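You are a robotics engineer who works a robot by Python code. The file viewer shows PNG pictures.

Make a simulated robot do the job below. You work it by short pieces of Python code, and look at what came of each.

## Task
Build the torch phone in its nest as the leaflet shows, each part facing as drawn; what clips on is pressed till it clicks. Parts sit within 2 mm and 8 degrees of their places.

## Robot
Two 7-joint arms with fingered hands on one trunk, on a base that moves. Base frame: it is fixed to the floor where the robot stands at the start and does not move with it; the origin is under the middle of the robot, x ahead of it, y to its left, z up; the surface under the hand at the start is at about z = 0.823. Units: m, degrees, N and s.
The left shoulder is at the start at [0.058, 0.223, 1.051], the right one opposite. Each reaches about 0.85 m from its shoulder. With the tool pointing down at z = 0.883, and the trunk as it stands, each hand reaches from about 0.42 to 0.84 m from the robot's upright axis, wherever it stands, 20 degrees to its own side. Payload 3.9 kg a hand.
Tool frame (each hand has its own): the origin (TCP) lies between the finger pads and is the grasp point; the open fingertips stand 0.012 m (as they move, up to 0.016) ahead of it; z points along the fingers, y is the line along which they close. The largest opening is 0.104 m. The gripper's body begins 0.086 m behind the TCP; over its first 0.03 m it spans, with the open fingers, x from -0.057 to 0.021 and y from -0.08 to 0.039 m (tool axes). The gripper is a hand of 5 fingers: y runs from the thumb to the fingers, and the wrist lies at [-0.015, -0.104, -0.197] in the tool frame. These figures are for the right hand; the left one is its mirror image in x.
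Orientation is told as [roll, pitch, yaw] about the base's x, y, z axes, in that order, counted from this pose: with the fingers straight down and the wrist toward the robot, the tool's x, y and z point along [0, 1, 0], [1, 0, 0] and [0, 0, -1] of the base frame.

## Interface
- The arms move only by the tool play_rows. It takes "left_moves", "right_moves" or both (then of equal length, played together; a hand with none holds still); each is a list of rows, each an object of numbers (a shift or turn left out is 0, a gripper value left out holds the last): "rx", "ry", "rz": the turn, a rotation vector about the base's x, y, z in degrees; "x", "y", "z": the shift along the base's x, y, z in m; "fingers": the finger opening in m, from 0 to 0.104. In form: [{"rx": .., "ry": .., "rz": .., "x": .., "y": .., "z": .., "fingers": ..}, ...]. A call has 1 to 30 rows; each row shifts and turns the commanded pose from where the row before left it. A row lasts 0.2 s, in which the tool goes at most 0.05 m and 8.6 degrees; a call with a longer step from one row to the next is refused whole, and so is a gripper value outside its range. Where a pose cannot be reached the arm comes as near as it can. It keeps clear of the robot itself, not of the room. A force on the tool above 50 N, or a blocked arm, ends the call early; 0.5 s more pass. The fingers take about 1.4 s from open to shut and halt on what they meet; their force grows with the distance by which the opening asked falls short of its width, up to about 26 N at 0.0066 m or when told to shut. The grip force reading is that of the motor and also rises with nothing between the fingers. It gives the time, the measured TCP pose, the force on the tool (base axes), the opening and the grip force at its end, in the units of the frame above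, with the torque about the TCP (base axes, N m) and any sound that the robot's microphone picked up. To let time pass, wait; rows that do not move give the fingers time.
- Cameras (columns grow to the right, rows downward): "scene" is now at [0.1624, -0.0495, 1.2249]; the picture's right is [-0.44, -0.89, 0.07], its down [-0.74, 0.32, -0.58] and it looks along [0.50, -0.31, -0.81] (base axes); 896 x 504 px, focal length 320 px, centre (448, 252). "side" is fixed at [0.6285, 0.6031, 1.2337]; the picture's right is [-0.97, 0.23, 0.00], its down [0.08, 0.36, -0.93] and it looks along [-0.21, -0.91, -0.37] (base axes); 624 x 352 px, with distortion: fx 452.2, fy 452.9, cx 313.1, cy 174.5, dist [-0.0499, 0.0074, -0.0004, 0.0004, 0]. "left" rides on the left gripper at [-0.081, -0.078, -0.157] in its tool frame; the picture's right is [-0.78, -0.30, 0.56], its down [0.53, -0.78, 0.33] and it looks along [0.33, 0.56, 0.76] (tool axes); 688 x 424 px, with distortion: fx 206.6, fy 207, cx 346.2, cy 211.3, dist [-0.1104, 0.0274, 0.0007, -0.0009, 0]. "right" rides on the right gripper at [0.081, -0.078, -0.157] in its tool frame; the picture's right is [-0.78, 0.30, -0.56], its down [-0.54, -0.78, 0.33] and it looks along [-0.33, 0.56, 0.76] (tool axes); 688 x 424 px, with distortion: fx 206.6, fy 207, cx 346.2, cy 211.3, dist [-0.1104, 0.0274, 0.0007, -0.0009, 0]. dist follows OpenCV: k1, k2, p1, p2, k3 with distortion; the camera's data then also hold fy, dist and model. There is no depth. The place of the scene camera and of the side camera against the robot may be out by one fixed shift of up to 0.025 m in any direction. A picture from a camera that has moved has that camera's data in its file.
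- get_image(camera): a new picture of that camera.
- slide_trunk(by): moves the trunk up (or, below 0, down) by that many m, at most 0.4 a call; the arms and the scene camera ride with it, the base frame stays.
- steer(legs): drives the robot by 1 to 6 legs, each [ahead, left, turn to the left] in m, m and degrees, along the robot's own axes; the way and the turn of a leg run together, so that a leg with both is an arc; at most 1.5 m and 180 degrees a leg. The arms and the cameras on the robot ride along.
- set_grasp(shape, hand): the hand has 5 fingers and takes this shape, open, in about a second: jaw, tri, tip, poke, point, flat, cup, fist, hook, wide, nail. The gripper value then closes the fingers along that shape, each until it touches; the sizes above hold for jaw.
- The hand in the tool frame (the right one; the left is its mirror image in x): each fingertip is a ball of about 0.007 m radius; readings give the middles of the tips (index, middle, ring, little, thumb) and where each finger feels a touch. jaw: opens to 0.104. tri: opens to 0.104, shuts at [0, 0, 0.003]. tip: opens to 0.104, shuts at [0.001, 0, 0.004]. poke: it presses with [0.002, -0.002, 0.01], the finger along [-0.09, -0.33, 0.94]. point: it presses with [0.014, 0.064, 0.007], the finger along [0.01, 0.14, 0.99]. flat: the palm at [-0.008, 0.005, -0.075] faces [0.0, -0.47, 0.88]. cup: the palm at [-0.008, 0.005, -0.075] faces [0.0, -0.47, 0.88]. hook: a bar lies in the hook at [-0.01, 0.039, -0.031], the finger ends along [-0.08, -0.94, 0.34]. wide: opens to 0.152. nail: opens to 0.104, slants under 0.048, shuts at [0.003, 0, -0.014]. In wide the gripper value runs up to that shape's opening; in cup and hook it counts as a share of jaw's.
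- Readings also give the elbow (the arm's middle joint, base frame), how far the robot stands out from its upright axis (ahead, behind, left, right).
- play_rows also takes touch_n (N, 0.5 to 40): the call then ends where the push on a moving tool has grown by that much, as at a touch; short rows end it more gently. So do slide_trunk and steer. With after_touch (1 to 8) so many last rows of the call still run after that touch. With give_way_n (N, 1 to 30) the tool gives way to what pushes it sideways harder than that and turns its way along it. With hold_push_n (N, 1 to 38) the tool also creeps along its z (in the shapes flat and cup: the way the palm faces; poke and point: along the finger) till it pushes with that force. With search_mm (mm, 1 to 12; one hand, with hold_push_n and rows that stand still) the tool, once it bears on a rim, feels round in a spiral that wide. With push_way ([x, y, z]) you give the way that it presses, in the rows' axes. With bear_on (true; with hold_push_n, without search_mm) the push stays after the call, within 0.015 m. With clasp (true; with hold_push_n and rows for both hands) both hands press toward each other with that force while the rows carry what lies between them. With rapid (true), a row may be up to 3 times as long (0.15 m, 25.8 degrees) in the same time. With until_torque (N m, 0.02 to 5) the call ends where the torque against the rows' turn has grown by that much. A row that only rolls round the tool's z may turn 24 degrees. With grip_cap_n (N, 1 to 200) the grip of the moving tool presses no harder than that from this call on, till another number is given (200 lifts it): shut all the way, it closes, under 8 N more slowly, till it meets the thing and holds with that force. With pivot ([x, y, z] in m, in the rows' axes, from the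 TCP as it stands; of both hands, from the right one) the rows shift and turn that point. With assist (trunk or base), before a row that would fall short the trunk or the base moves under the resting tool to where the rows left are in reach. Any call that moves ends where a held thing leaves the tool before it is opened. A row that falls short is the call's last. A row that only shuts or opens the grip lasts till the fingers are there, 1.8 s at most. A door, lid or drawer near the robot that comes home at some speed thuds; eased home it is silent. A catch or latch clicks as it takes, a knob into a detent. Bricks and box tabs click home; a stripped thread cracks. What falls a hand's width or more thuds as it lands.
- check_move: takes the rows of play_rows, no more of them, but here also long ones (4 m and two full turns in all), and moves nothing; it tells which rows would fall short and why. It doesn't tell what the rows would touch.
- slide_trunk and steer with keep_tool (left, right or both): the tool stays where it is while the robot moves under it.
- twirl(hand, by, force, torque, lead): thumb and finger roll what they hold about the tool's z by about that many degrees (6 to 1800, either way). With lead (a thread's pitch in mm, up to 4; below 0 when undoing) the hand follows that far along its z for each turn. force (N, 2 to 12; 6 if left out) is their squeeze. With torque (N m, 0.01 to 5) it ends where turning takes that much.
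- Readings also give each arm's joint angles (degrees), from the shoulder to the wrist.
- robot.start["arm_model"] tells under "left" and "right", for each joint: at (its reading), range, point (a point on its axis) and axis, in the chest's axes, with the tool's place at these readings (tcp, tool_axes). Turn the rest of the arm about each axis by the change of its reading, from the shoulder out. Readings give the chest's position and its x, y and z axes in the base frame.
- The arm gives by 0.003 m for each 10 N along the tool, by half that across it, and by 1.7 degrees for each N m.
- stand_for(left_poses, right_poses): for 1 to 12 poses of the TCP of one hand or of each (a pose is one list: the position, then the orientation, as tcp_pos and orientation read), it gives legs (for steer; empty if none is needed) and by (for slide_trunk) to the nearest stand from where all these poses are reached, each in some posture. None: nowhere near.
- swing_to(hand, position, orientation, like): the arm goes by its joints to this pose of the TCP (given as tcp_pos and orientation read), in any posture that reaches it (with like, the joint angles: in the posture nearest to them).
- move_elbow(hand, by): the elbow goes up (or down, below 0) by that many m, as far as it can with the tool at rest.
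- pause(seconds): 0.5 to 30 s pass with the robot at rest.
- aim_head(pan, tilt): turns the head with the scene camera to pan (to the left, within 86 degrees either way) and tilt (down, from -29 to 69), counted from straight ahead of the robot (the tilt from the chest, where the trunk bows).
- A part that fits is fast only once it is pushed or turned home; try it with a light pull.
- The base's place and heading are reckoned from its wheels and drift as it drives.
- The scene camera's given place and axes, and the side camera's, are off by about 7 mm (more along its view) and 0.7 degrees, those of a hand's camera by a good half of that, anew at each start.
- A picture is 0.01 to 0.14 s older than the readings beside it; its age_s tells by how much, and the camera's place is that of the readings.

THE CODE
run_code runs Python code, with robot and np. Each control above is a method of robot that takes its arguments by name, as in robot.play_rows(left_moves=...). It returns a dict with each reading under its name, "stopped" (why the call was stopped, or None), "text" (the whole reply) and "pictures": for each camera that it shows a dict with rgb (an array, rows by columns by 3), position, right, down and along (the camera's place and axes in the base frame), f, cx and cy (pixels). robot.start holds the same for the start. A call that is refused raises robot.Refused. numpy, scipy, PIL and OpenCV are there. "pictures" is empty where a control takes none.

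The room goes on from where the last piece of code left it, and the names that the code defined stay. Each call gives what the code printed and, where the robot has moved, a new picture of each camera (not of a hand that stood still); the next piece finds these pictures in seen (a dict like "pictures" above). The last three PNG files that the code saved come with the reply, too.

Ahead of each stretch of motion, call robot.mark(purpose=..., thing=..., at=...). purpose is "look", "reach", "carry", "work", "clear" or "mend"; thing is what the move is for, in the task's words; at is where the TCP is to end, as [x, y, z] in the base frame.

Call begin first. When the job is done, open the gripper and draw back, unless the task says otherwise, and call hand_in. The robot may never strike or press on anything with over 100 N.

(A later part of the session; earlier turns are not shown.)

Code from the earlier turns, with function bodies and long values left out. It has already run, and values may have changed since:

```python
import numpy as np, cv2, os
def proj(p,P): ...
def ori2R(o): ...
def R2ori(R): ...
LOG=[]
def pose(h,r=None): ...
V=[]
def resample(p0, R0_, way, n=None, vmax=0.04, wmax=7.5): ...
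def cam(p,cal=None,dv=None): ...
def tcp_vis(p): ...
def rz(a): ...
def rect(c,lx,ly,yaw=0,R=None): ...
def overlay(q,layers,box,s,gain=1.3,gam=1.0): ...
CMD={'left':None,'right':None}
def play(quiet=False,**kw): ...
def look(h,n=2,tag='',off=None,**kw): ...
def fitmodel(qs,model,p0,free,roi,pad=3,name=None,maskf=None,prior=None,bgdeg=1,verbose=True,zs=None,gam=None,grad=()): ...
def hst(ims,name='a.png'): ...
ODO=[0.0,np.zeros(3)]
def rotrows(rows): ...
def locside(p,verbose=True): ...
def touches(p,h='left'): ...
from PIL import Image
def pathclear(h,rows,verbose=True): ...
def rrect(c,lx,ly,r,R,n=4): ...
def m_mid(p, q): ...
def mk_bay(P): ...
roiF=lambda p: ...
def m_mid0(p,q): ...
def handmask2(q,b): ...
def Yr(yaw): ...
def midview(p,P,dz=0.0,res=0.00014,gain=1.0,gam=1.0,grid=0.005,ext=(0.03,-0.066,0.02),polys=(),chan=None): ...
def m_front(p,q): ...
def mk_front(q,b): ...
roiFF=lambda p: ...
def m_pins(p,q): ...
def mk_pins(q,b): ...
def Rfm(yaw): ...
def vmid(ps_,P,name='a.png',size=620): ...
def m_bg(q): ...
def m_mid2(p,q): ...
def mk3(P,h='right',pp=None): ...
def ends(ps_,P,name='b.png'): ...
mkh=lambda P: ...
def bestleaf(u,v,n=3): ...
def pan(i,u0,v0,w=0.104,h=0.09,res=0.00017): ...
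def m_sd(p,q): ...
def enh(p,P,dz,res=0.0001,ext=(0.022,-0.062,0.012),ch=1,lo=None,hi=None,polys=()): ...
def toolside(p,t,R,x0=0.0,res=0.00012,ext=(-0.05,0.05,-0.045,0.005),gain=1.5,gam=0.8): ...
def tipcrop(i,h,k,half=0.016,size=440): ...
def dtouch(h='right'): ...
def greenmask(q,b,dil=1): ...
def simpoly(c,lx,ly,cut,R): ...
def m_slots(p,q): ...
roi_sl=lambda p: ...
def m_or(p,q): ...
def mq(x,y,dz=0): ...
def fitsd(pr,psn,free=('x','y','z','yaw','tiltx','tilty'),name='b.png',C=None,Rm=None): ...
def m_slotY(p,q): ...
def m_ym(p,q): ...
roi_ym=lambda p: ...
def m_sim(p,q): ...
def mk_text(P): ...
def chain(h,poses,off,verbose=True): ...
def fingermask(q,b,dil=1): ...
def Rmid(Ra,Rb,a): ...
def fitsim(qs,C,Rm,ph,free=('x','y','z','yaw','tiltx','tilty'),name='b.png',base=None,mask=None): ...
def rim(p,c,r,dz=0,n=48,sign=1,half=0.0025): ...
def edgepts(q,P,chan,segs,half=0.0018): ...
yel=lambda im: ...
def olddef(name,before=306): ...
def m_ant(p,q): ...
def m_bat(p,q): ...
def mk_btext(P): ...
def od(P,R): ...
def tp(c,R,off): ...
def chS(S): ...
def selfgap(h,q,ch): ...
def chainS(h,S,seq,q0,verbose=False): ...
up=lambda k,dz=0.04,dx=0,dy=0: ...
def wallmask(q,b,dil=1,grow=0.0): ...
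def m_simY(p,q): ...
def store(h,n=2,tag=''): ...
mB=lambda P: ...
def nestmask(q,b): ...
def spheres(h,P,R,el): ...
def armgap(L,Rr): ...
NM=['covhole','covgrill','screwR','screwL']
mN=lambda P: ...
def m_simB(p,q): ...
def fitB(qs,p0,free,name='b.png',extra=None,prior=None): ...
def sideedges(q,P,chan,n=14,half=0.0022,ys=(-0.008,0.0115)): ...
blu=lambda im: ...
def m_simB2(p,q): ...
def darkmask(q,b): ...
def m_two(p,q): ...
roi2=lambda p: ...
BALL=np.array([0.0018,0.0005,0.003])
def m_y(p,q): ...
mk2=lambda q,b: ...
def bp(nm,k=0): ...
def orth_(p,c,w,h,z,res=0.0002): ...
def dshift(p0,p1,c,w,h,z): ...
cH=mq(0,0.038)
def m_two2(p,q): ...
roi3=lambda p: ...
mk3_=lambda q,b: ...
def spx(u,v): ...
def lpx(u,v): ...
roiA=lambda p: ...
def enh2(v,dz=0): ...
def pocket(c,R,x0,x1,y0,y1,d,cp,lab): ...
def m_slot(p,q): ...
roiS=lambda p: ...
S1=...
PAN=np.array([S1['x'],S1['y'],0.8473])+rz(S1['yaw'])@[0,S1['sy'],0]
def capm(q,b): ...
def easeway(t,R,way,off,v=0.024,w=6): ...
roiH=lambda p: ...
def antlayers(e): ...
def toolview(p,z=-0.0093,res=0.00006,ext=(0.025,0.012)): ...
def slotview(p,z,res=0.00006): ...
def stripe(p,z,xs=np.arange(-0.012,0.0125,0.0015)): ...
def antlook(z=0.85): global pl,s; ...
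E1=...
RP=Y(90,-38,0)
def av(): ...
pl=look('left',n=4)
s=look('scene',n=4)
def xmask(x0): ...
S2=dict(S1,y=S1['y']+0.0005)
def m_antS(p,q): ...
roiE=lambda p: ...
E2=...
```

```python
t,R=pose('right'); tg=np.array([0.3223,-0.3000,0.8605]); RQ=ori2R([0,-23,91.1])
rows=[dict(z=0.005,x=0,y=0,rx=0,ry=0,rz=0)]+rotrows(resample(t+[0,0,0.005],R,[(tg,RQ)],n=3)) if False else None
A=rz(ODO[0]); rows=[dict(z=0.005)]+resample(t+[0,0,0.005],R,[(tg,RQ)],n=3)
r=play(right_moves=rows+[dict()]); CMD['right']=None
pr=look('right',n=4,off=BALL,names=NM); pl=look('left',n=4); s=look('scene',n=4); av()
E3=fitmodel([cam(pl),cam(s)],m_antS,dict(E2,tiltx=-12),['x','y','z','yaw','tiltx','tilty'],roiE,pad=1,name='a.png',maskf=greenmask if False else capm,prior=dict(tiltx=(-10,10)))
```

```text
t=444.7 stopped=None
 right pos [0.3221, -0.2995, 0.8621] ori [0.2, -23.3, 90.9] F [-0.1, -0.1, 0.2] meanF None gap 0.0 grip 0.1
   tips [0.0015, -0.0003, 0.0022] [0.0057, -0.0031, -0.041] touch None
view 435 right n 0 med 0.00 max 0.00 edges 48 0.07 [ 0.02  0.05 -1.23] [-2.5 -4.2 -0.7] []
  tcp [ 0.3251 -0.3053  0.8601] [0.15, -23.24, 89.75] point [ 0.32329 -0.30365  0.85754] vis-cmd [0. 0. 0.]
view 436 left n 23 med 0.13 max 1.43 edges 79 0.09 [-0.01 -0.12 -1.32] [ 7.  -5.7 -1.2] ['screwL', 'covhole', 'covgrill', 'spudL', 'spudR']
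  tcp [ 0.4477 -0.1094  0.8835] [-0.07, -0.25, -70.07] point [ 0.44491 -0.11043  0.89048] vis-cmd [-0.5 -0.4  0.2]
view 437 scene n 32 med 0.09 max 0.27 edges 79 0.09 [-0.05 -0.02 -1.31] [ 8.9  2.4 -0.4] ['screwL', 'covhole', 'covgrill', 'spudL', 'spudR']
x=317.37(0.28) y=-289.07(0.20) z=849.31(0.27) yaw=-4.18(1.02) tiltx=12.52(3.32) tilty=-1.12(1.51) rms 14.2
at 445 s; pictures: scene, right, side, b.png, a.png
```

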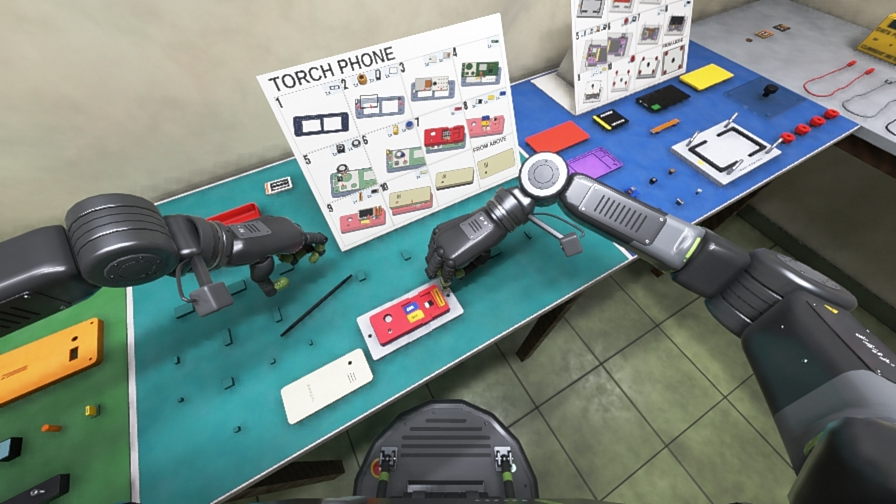

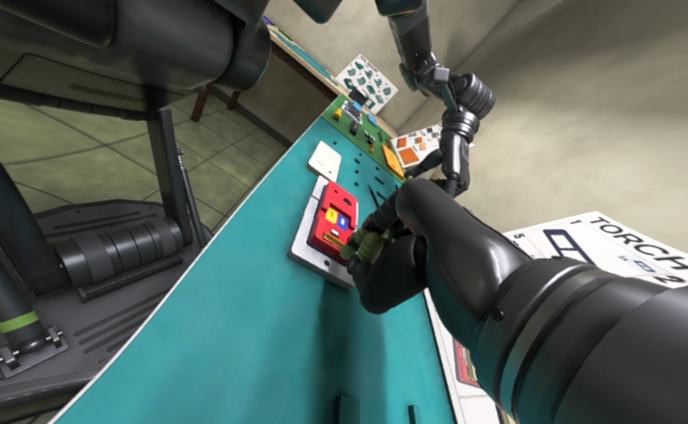

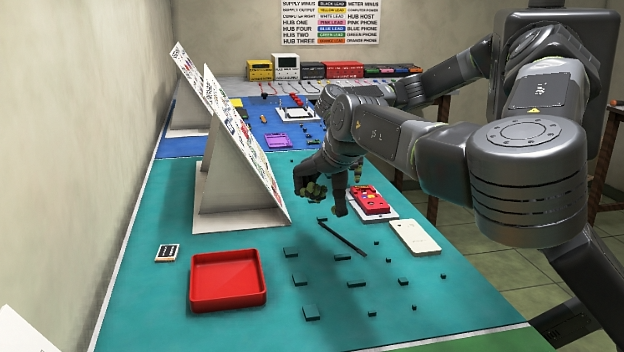

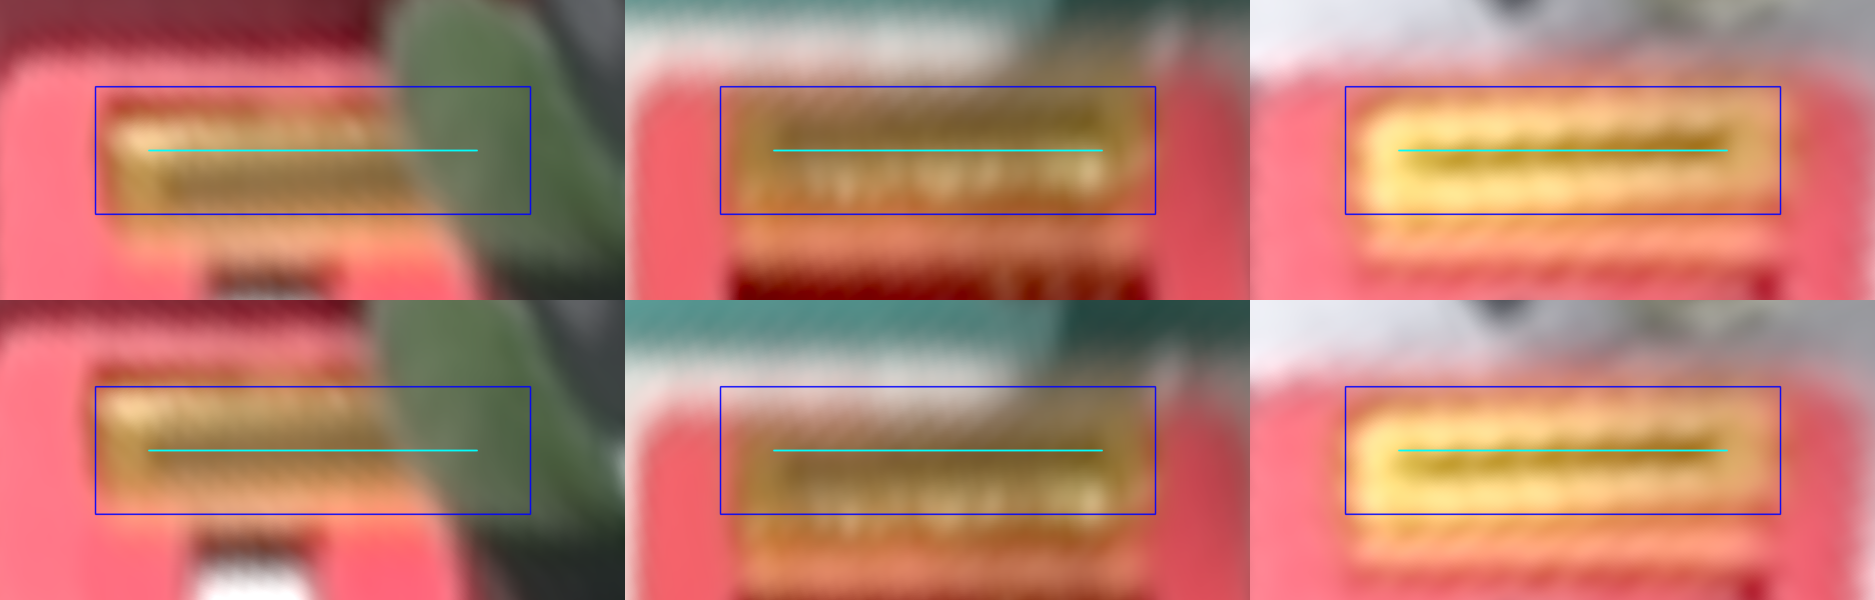

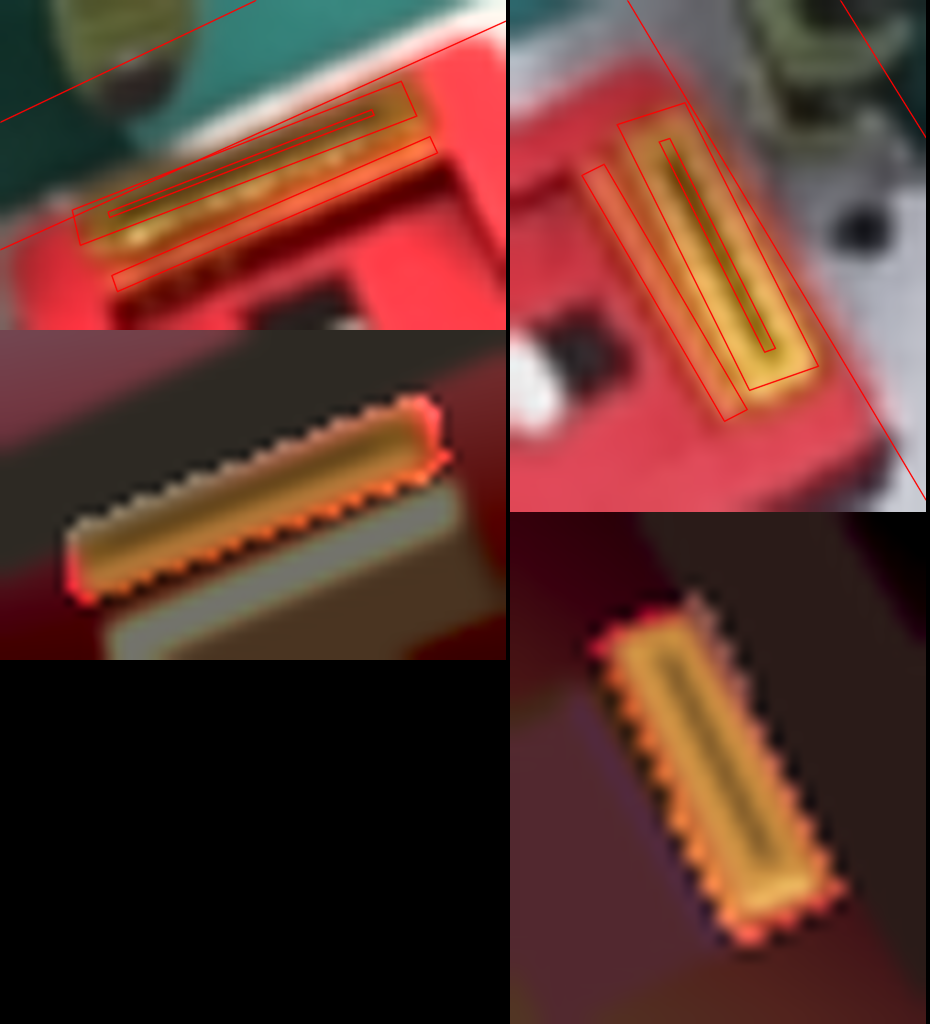

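```python
pr=look('right',n=6,off=BALL,names=NM); sd=locside(store('side',6))
t,R=tcp_vis(pr); nt=t+[-0.002,0.0066,-0.0087]
def mark3(p,pts,box,size=600,gain=1.4,gam=0.75):
    q=cam(p); uv=proj(q,box); b=np.r_[uv.min(0),uv.max(0)].astype(int); sc=int(size/max(b[2]-b[0],b[3]-b[1]))+1
    a=overlay(q,[],b,sc,gain,gam)
    for P in pts:
        u=(proj(q,np.array([P]))[0]-b[:2])*sc; cv2.circle(a,(int(round(u[0])),int(round(u[1]))),3,(255,0,255),-1)
    return a
box=np.array([nt+[a,b,c] for a in(-0.012,0.012) for b in(-0.012,0.012) for c in(-0.006,0.012)])
pts=[nt+[dx,0,0] for dx in(-0.004,0,0.004)]+[t+R@BALL]
hst([mark3(v,pts,box,440) for v in(pl,s,sd,pr)],'a.png'); print(nt)
```

```text
view 438 right n 0 med 0.00 max 0.00 edges 48 0.07 [ 0.02  0.05 -1.23] [-2.6 -4.2 -0.7] []
  tcp [ 0.3251 -0.3053  0.8601] [0.15, -23.24, 89.75] point [ 0.32328 -0.30366  0.85755] vis-cmd [-0. -0.  0.]
view 439 side n 0 med 0.00 max 0.00 edges 75 0.19 [-0.31  0.29  0.13] [ 6.2 -0.9  4. ] []
[ 0.32307952 -0.2987127   0.85140645]
at 445 s; pictures: a.png
```

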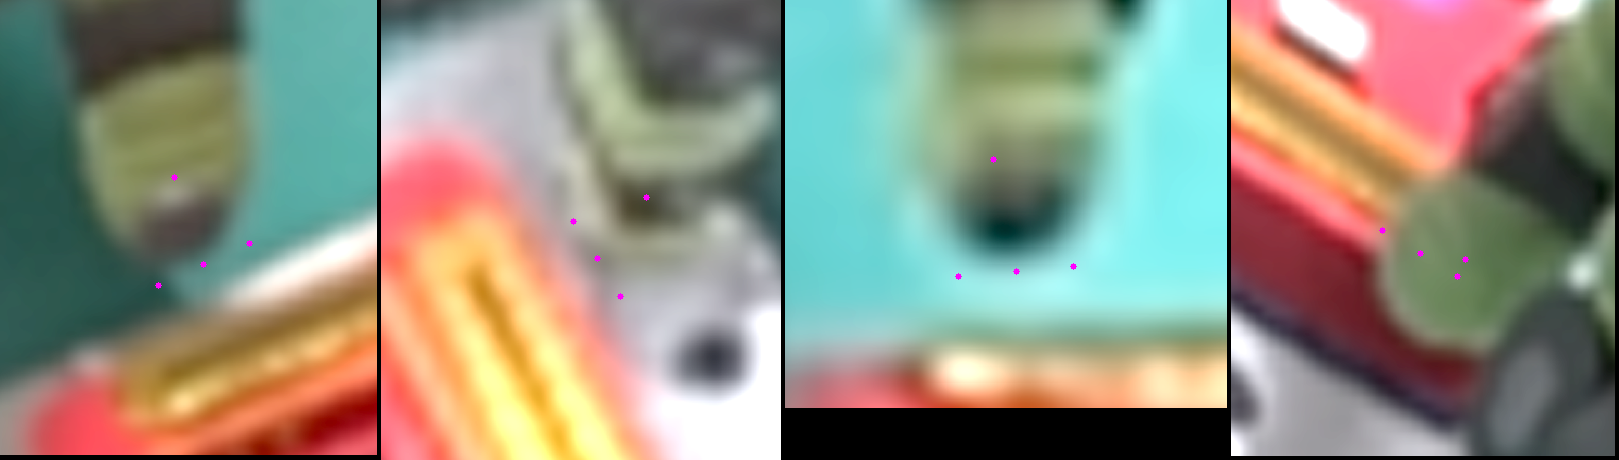

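```python
r=play(right_moves=[dict(x=0.0038,z=-0.0032,y=0.001),dict(y=0.0025),dict(y=0.001),dict(y=0.0008),dict(y=0.0008),dict(y=0.0007)],touch_n=1.8)
pr=look('right',n=4,off=BALL,names=NM); dtouch(); print(touches(pr,'right')); pl=look('left',n=4); s=look('scene',n=4); av()
print([float(x) for x in stripe(s,0.8485)])
```

```text
t=446.5 stopped=None
 right pos [0.3267, -0.292, 0.8584] ori [0.2, -23.4, 91.0] F [-0.5, 0.2, -1.0] meanF None gap 0.0 grip 0.1
   tips [0.0015, -0.0003, 0.0022] [0.0057, -0.0031, -0.041] touch None
view 440 right n 1 med 0.04 max 0.04 edges 50 0.06 [-0.01  0.02 -1.21] [-2.  -2.8 -0.3] ['screwR']
  tcp [ 0.3297 -0.2983  0.8569] [0.05, -23.37, 89.85] point [ 0.32786 -0.29665  0.85432] vis-cmd [ 0.8  0.2 -0. ]
   d None None
None
view 441 left n 23 med 0.14 max 1.44 edges 78 0.08 [-0.   -0.13 -1.33] [ 7.  -5.7 -1.1] ['screwL', 'covhole', 'covgrill', 'spudL', 'spudR']
  tcp [ 0.4477 -0.1094  0.8835] [-0.07, -0.25, -70.07] point [ 0.44488 -0.11039  0.89053] vis-cmd [-0.5 -0.3  0.3]
view 442 scene n 31 med 0.09 max 0.33 edges 76 0.07 [-0.06 -0.02 -1.32] [ 8.8  2.5 -0.4] ['screwL', 'covhole', 'covgrill', 'spudL', 'spudR']
[0.55, 0.4, 0.55, 0.5, 0.7, 0.6, 0.7, 0.6, 0.5, 0.6, 0.55, 0.7, 0.7, 0.8, 0.7, 0.4, 0.5]
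at 446 s; pictures: scene, right, side, b.png
```

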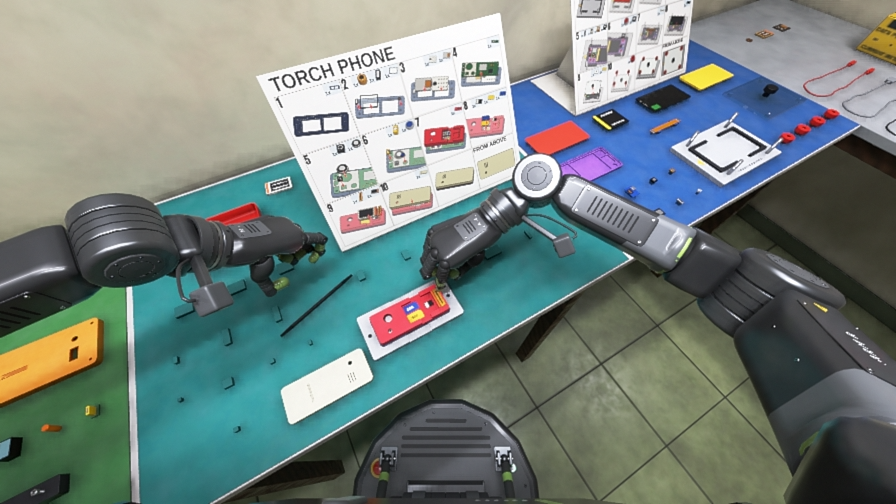

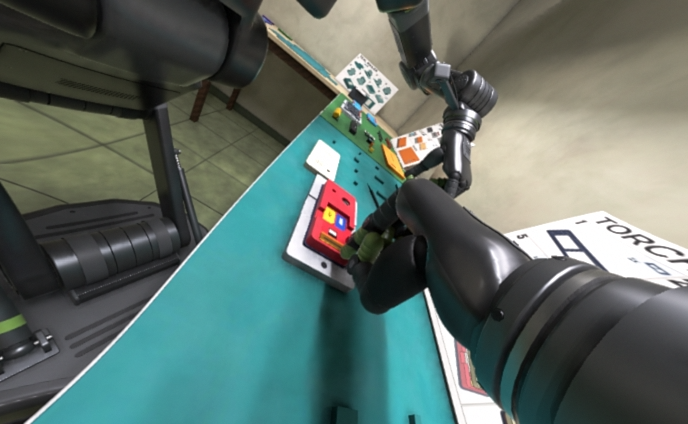

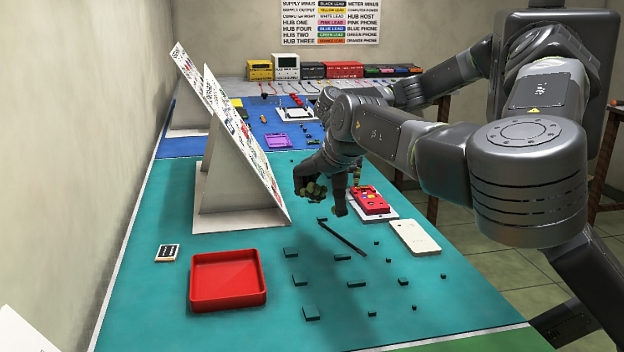

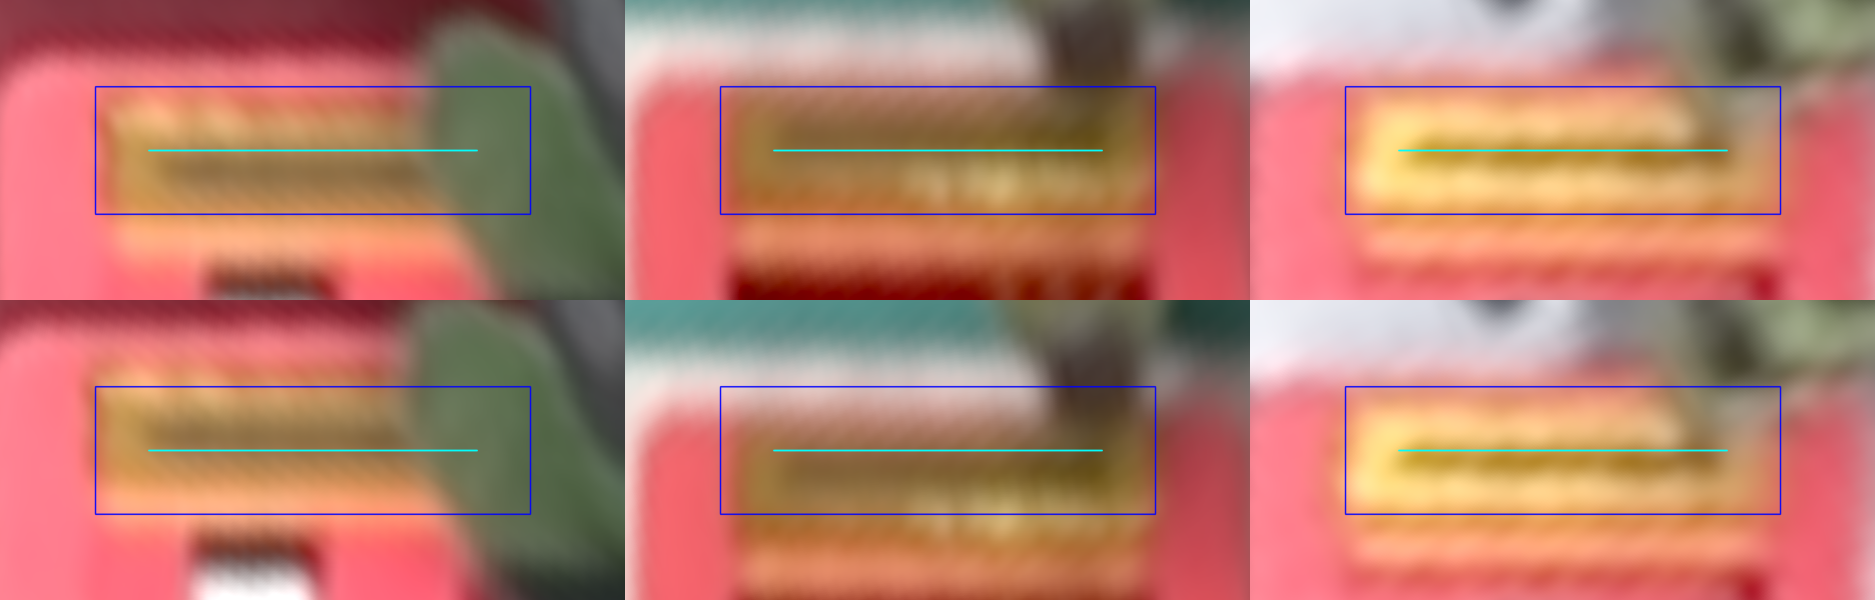

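```python
E4=fitmodel([cam(pr),cam(pl),cam(s)],m_antS,dict(E3,x=PAN[0],y=PAN[1]+0.0005,z=0.8485,yaw=-0.6,tiltx=5,tilty=0),['x','y','z','yaw','tiltx','tilty','ly'],roiE,pad=2,name='a.png',maskf=xmask(0.006),prior=dict(tiltx=(0,15),ly=(0.0085,0.001)))
def prof(p,z,x0=-0.011,x1=0.004):
    R=rz(-0.65); ys=np.arange(-0.010,0.012,0.0001); xs=np.arange(x0,x1,0.0005); q=cam(p)
    W=np.array([np.r_[PAN[:2],z]+R@[x,y,0] for y in ys for x in xs]); uv=proj(q,W).astype(np.float32).reshape(len(ys),len(xs),2)
    return ys,cv2.remap(q['rgbf'].astype(np.float32),uv[...,0],uv[...,1],cv2.INTER_CUBIC).mean(1)
def plotprof(items,name):
    im=np.full((300*len(items),1100,3),255,np.uint8)
    for k,(lab,prs) in enumerate(items):
        for y in range(-10,12): cv2.line(im,((y+10)*50,k*300),((y+10)*50,k*300+299),(200,200,200) if y%5 else (120,120,120),1); cv2.putText(im,str(y),((y+10)*50+2,k*300+295),0,0.4,(0,0,0))
        cv2.putText(im,lab,(5,k*300+15),0,0.5,(0,0,0))
        for j,(ys,v) in enumerate(prs):
            for ch,col in enumerate(((220,0,0),(0,160,0),(0,0,220))):
                pts=np.c_[(ys*1e3+10)*50,k*300+280-v[:,ch]].astype(np.int32); cv2.polylines(im,[pts[::1] if j==0 else pts],False,col if j==0 else tuple(int(c*0.4+150) for c in col),2 if j==0 else 1)
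    Image.fromarray(im).save(name)
plotprof([('right',[prof(pr,0.8473)]),('left',[prof(pl,0.8473),prof(V[436],0.8473)]),('scene',[prof(s,0.8473),prof(V[437],0.8473)])],'c.png')
```

```text
x=317.21(0.22) y=-288.94(0.12) z=848.49(0.14) yaw=-0.62(0.71) tiltx=2.65(3.33) tilty=0.29(0.80) ly=6.62(0.33) rms 9.9
at 446 s; pictures: a.png, c.png
```

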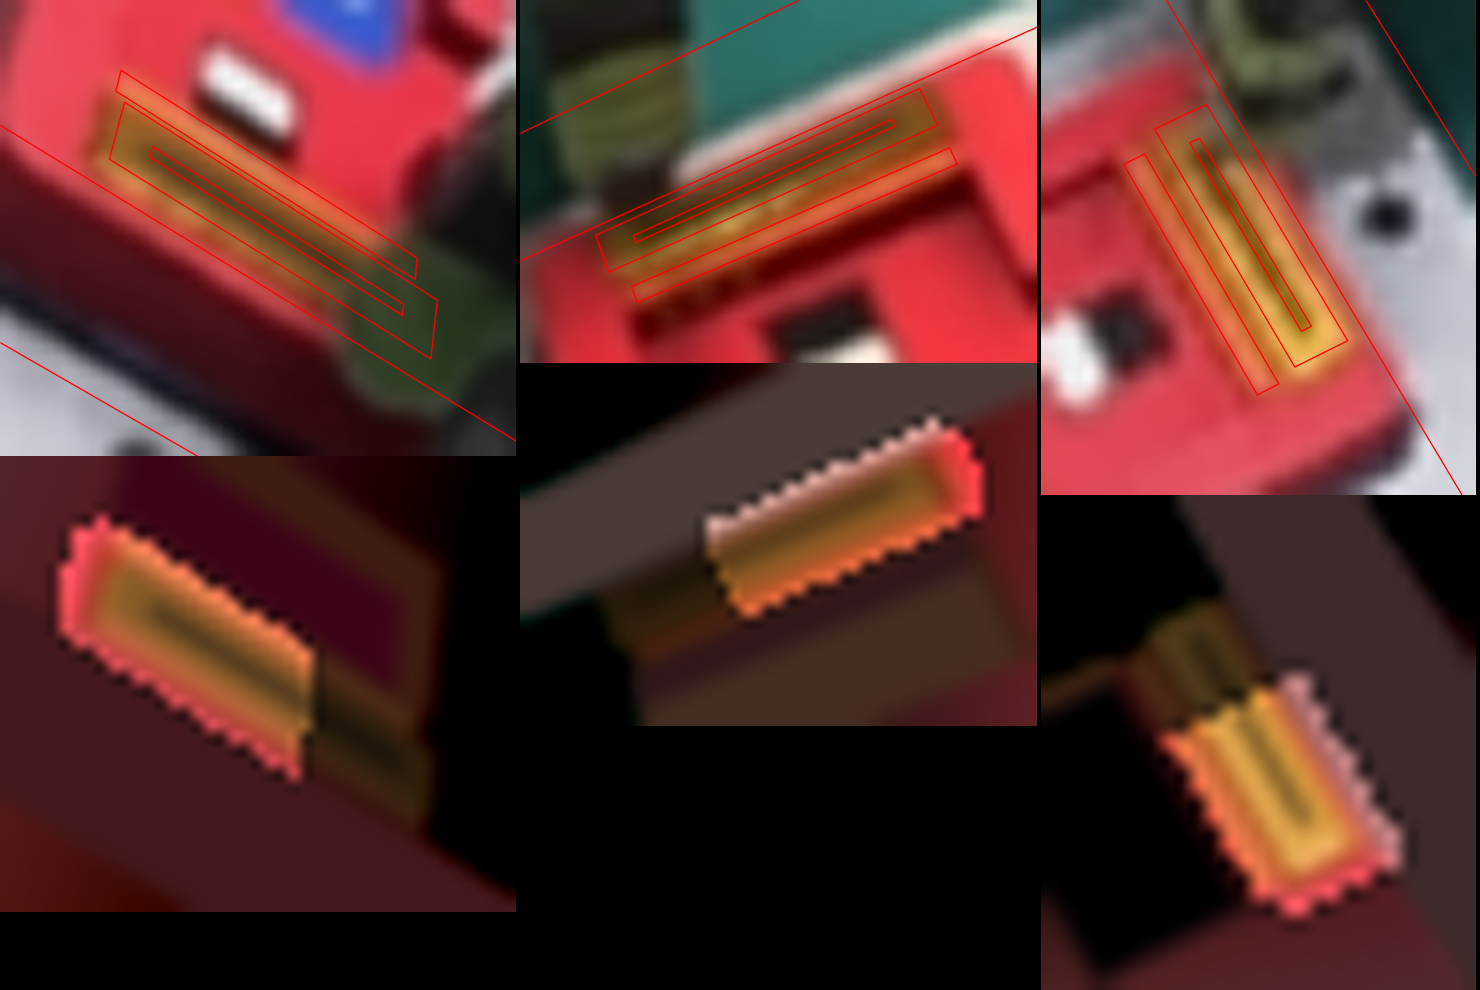

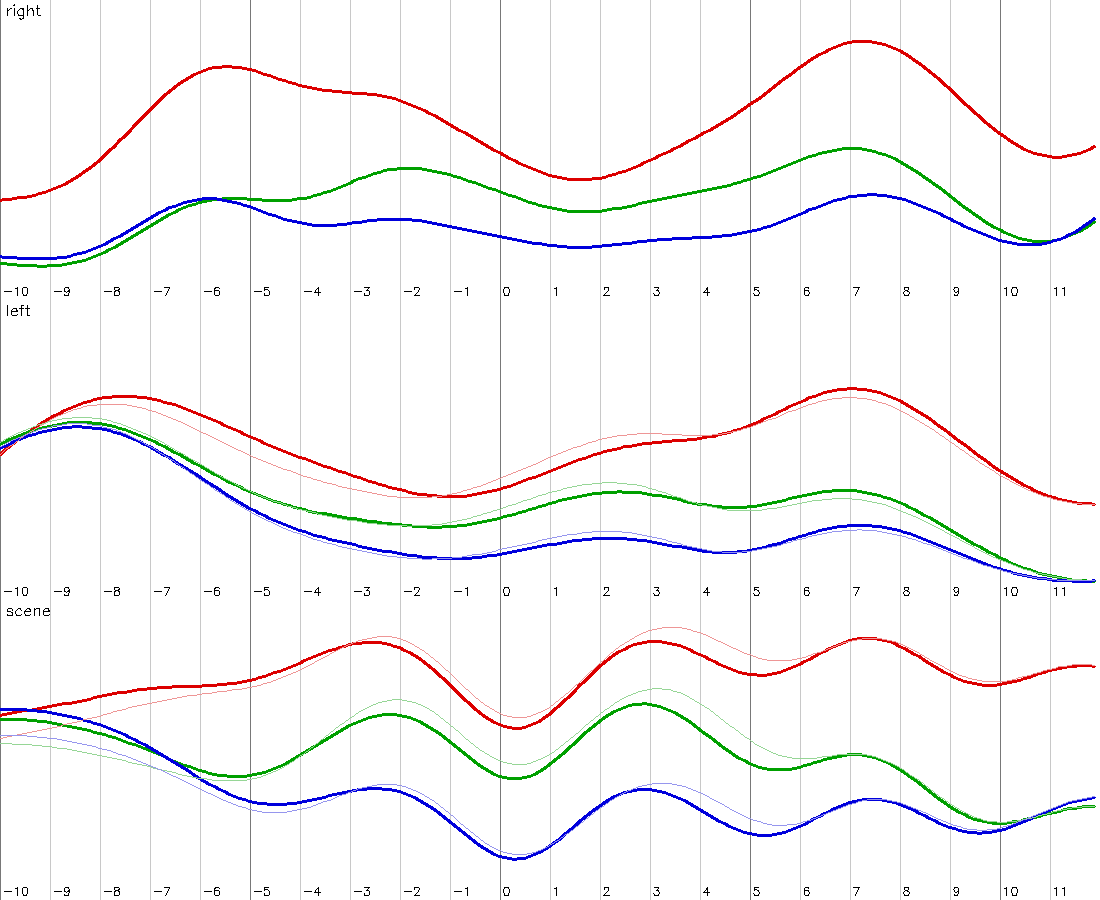

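```python
robot.mark(purpose='work',thing='antenna',at=[0.318,-0.291,0.855])
t,R=tcp_vis(pr); b=t+R@BALL
rows=[dict(z=0.0045,y=-0.0005)]+rotrows(resample(t+[0,-0.0005,0.0045],R,[(np.array([0.3162,-0.2889,0.8585])-RP@BALL,RP)],n=3))
r=play(right_moves=rows+[dict()])
pr=look('right',n=4,off=BALL,names=NM); pl=look('left',n=4); s=look('scene',n=4); av()
t,R=tcp_vis(pr); bl=t+R@BALL
box=np.array([bl+[a,b,c] for a in(-0.02,0.02) for b in(-0.012,0.012) for c in(-0.012,0.008)])
hst([mark3(v,[bl,np.r_[PAN[0],PAN[1]+0.0005,0.8485]],box,500) for v in(pl,s,pr)],'a.png')
```

```text
t=447.7 stopped=None
 right pos [0.314, -0.2861, 0.8618] ori [0.3, -37.7, 91.0] F [-0.1, 0.4, 0.2] meanF None gap 0.0 grip 0.1
   tips [0.0015, -0.0003, 0.0022] [0.0057, -0.0031, -0.041] touch None
view 443 right n 0 med 0.00 max 0.00 edges 44 0.06 [ 0.03  0.03 -1.13] [-2.5 -2.7 -0.1] []
  tcp [ 0.3177 -0.2911  0.8601] [0.24, -37.55, 89.84] point [ 0.31588 -0.28891  0.85804] vis-cmd [ 0.6  0.4 -0.5]
view 444 left n 23 med 0.14 max 1.38 edges 76 0.09 [-0.02 -0.   -1.3 ] [ 6.9 -5.7  0.7] ['screwL', 'covhole', 'covgrill', 'spudL', 'spudR']
  tcp [ 0.4476 -0.1095  0.8835] [-0.06, -0.26, -70.07] point [ 0.44482 -0.11045  0.89052] vis-cmd [-0.6 -0.4  0.3]
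view 445 scene n 32 med 0.09 max 0.36 edges 76 0.09 [-0.04 -0.02 -1.29] [ 8.8  2.2 -0.4] ['screwL', 'covhole', 'covgrill', 'spudL', 'spudR']
at 448 s; pictures: scene, right, side, b.png, a.png
```

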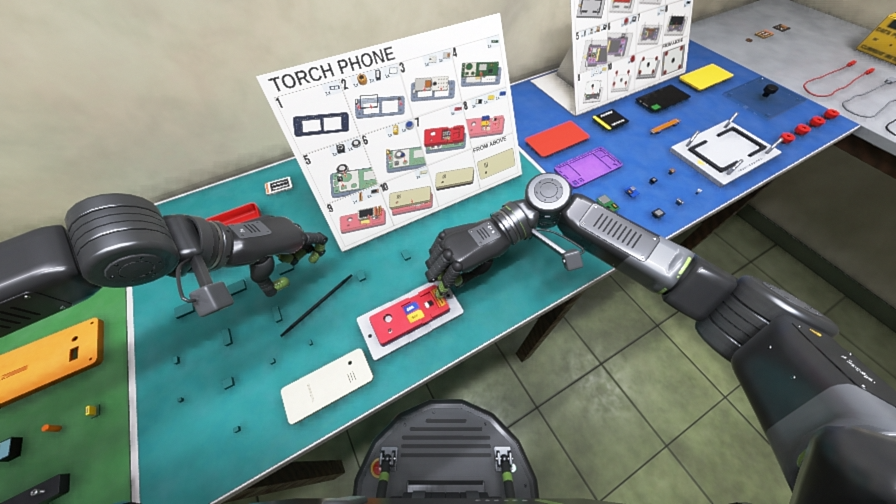

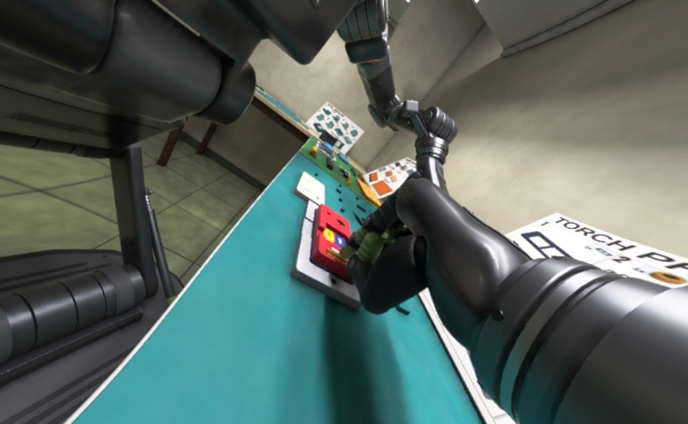

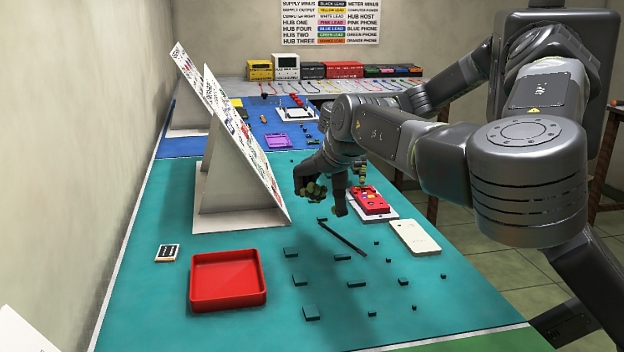

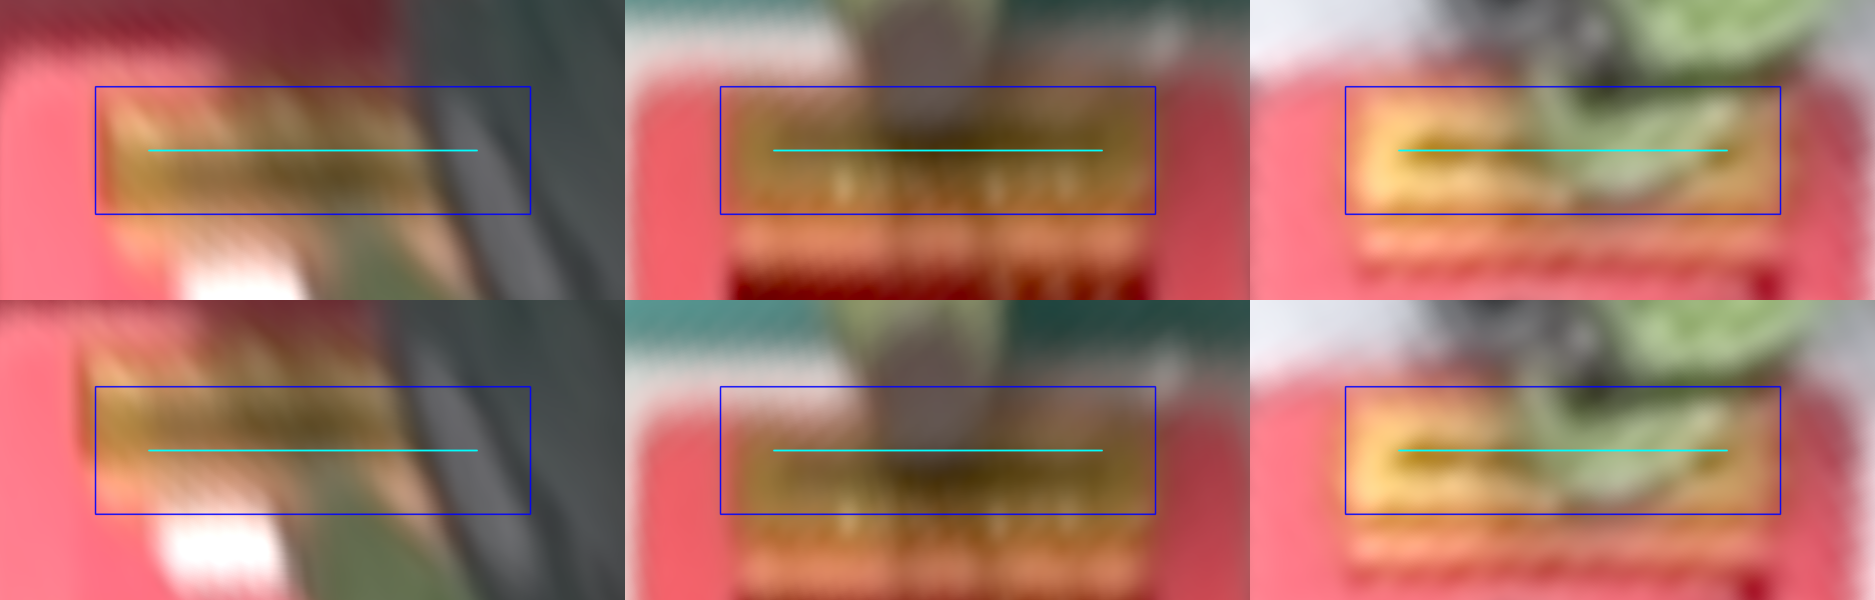

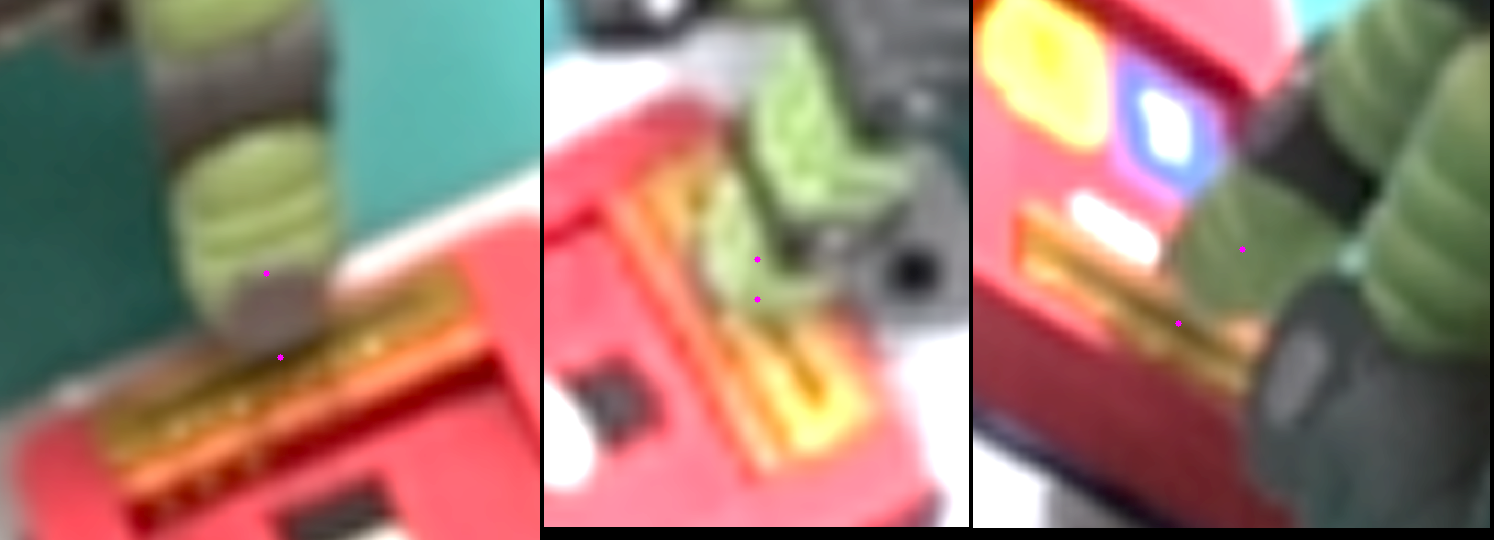

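```python
r=play(right_moves=[dict(z=-0.0028,y=-0.0005)]+[dict()]*6,hold_push_n=8,push_way=[0,0,-1])
pr=look('right',n=4,off=BALL,names=NM); dtouch(); print(touches(pr,'right')); pl=look('left',n=4); s=look('scene',n=4); av()
plotprof([('right',[prof(pr,0.8473,-0.013,-0.008),prof(V[443],0.8473,-0.013,-0.008)]),('left',[prof(pl,0.8473,-0.013,-0.008),prof(V[444],0.8473,-0.013,-0.008)]),('scene',[prof(s,0.8473,-0.013,-0.008),prof(V[445],0.8473,-0.013,-0.008)])],'c.png')
```

```text
t=449.7 stopped=None
 right pos [0.3151, -0.2861, 0.8534] ori [-0.2, -37.9, 91.2] F [-0.9, -0.3, 8.0] meanF [0.48, -1.32, 6.29] gap 0.0 grip 0.0
   tips [0.0019, 0.001, 0.0036] [0.0057, -0.0031, -0.041] touch [[0.0028, -0.002, 0.0071], None, None, None, None]
 heard: snap
view 446 right n 0 med 0.00 max 0.00 edges 43 0.07 [ 0.12 -0.05 -1.15] [-2.4 -4.1  0.8] []
  tcp [ 0.3176 -0.2927  0.8534] [-0.25, -38.05, 90.2] point [ 0.31577 -0.29047  0.8513 ] vis-cmd [0. 0. 0.]
   d [ 0.9 -3.   3.5] None
[[314.8, -289.9, 846.5], None, None, None, None]
view 447 left n 23 med 0.13 max 1.31 edges 78 0.10 [-0.01 -0.   -1.29] [ 6.9 -5.8  0.7] ['screwL', 'covhole', 'covgrill', 'spudL', 'spudR']
  tcp [ 0.4474 -0.1094  0.8835] [-0.05, -0.27, -70.07] point [ 0.44461 -0.11037  0.89055] vis-cmd [-0.8 -0.3  0.3]
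view 448 scene n 32 med 0.08 max 0.36 edges 72 0.08 [-0.05 -0.02 -1.31] [ 8.9  2.2 -0.5] ['screwL', 'covhole', 'covgrill', 'spudL', 'spudR']
at 450 s; pictures: scene, right, side, b.png, c.png
```

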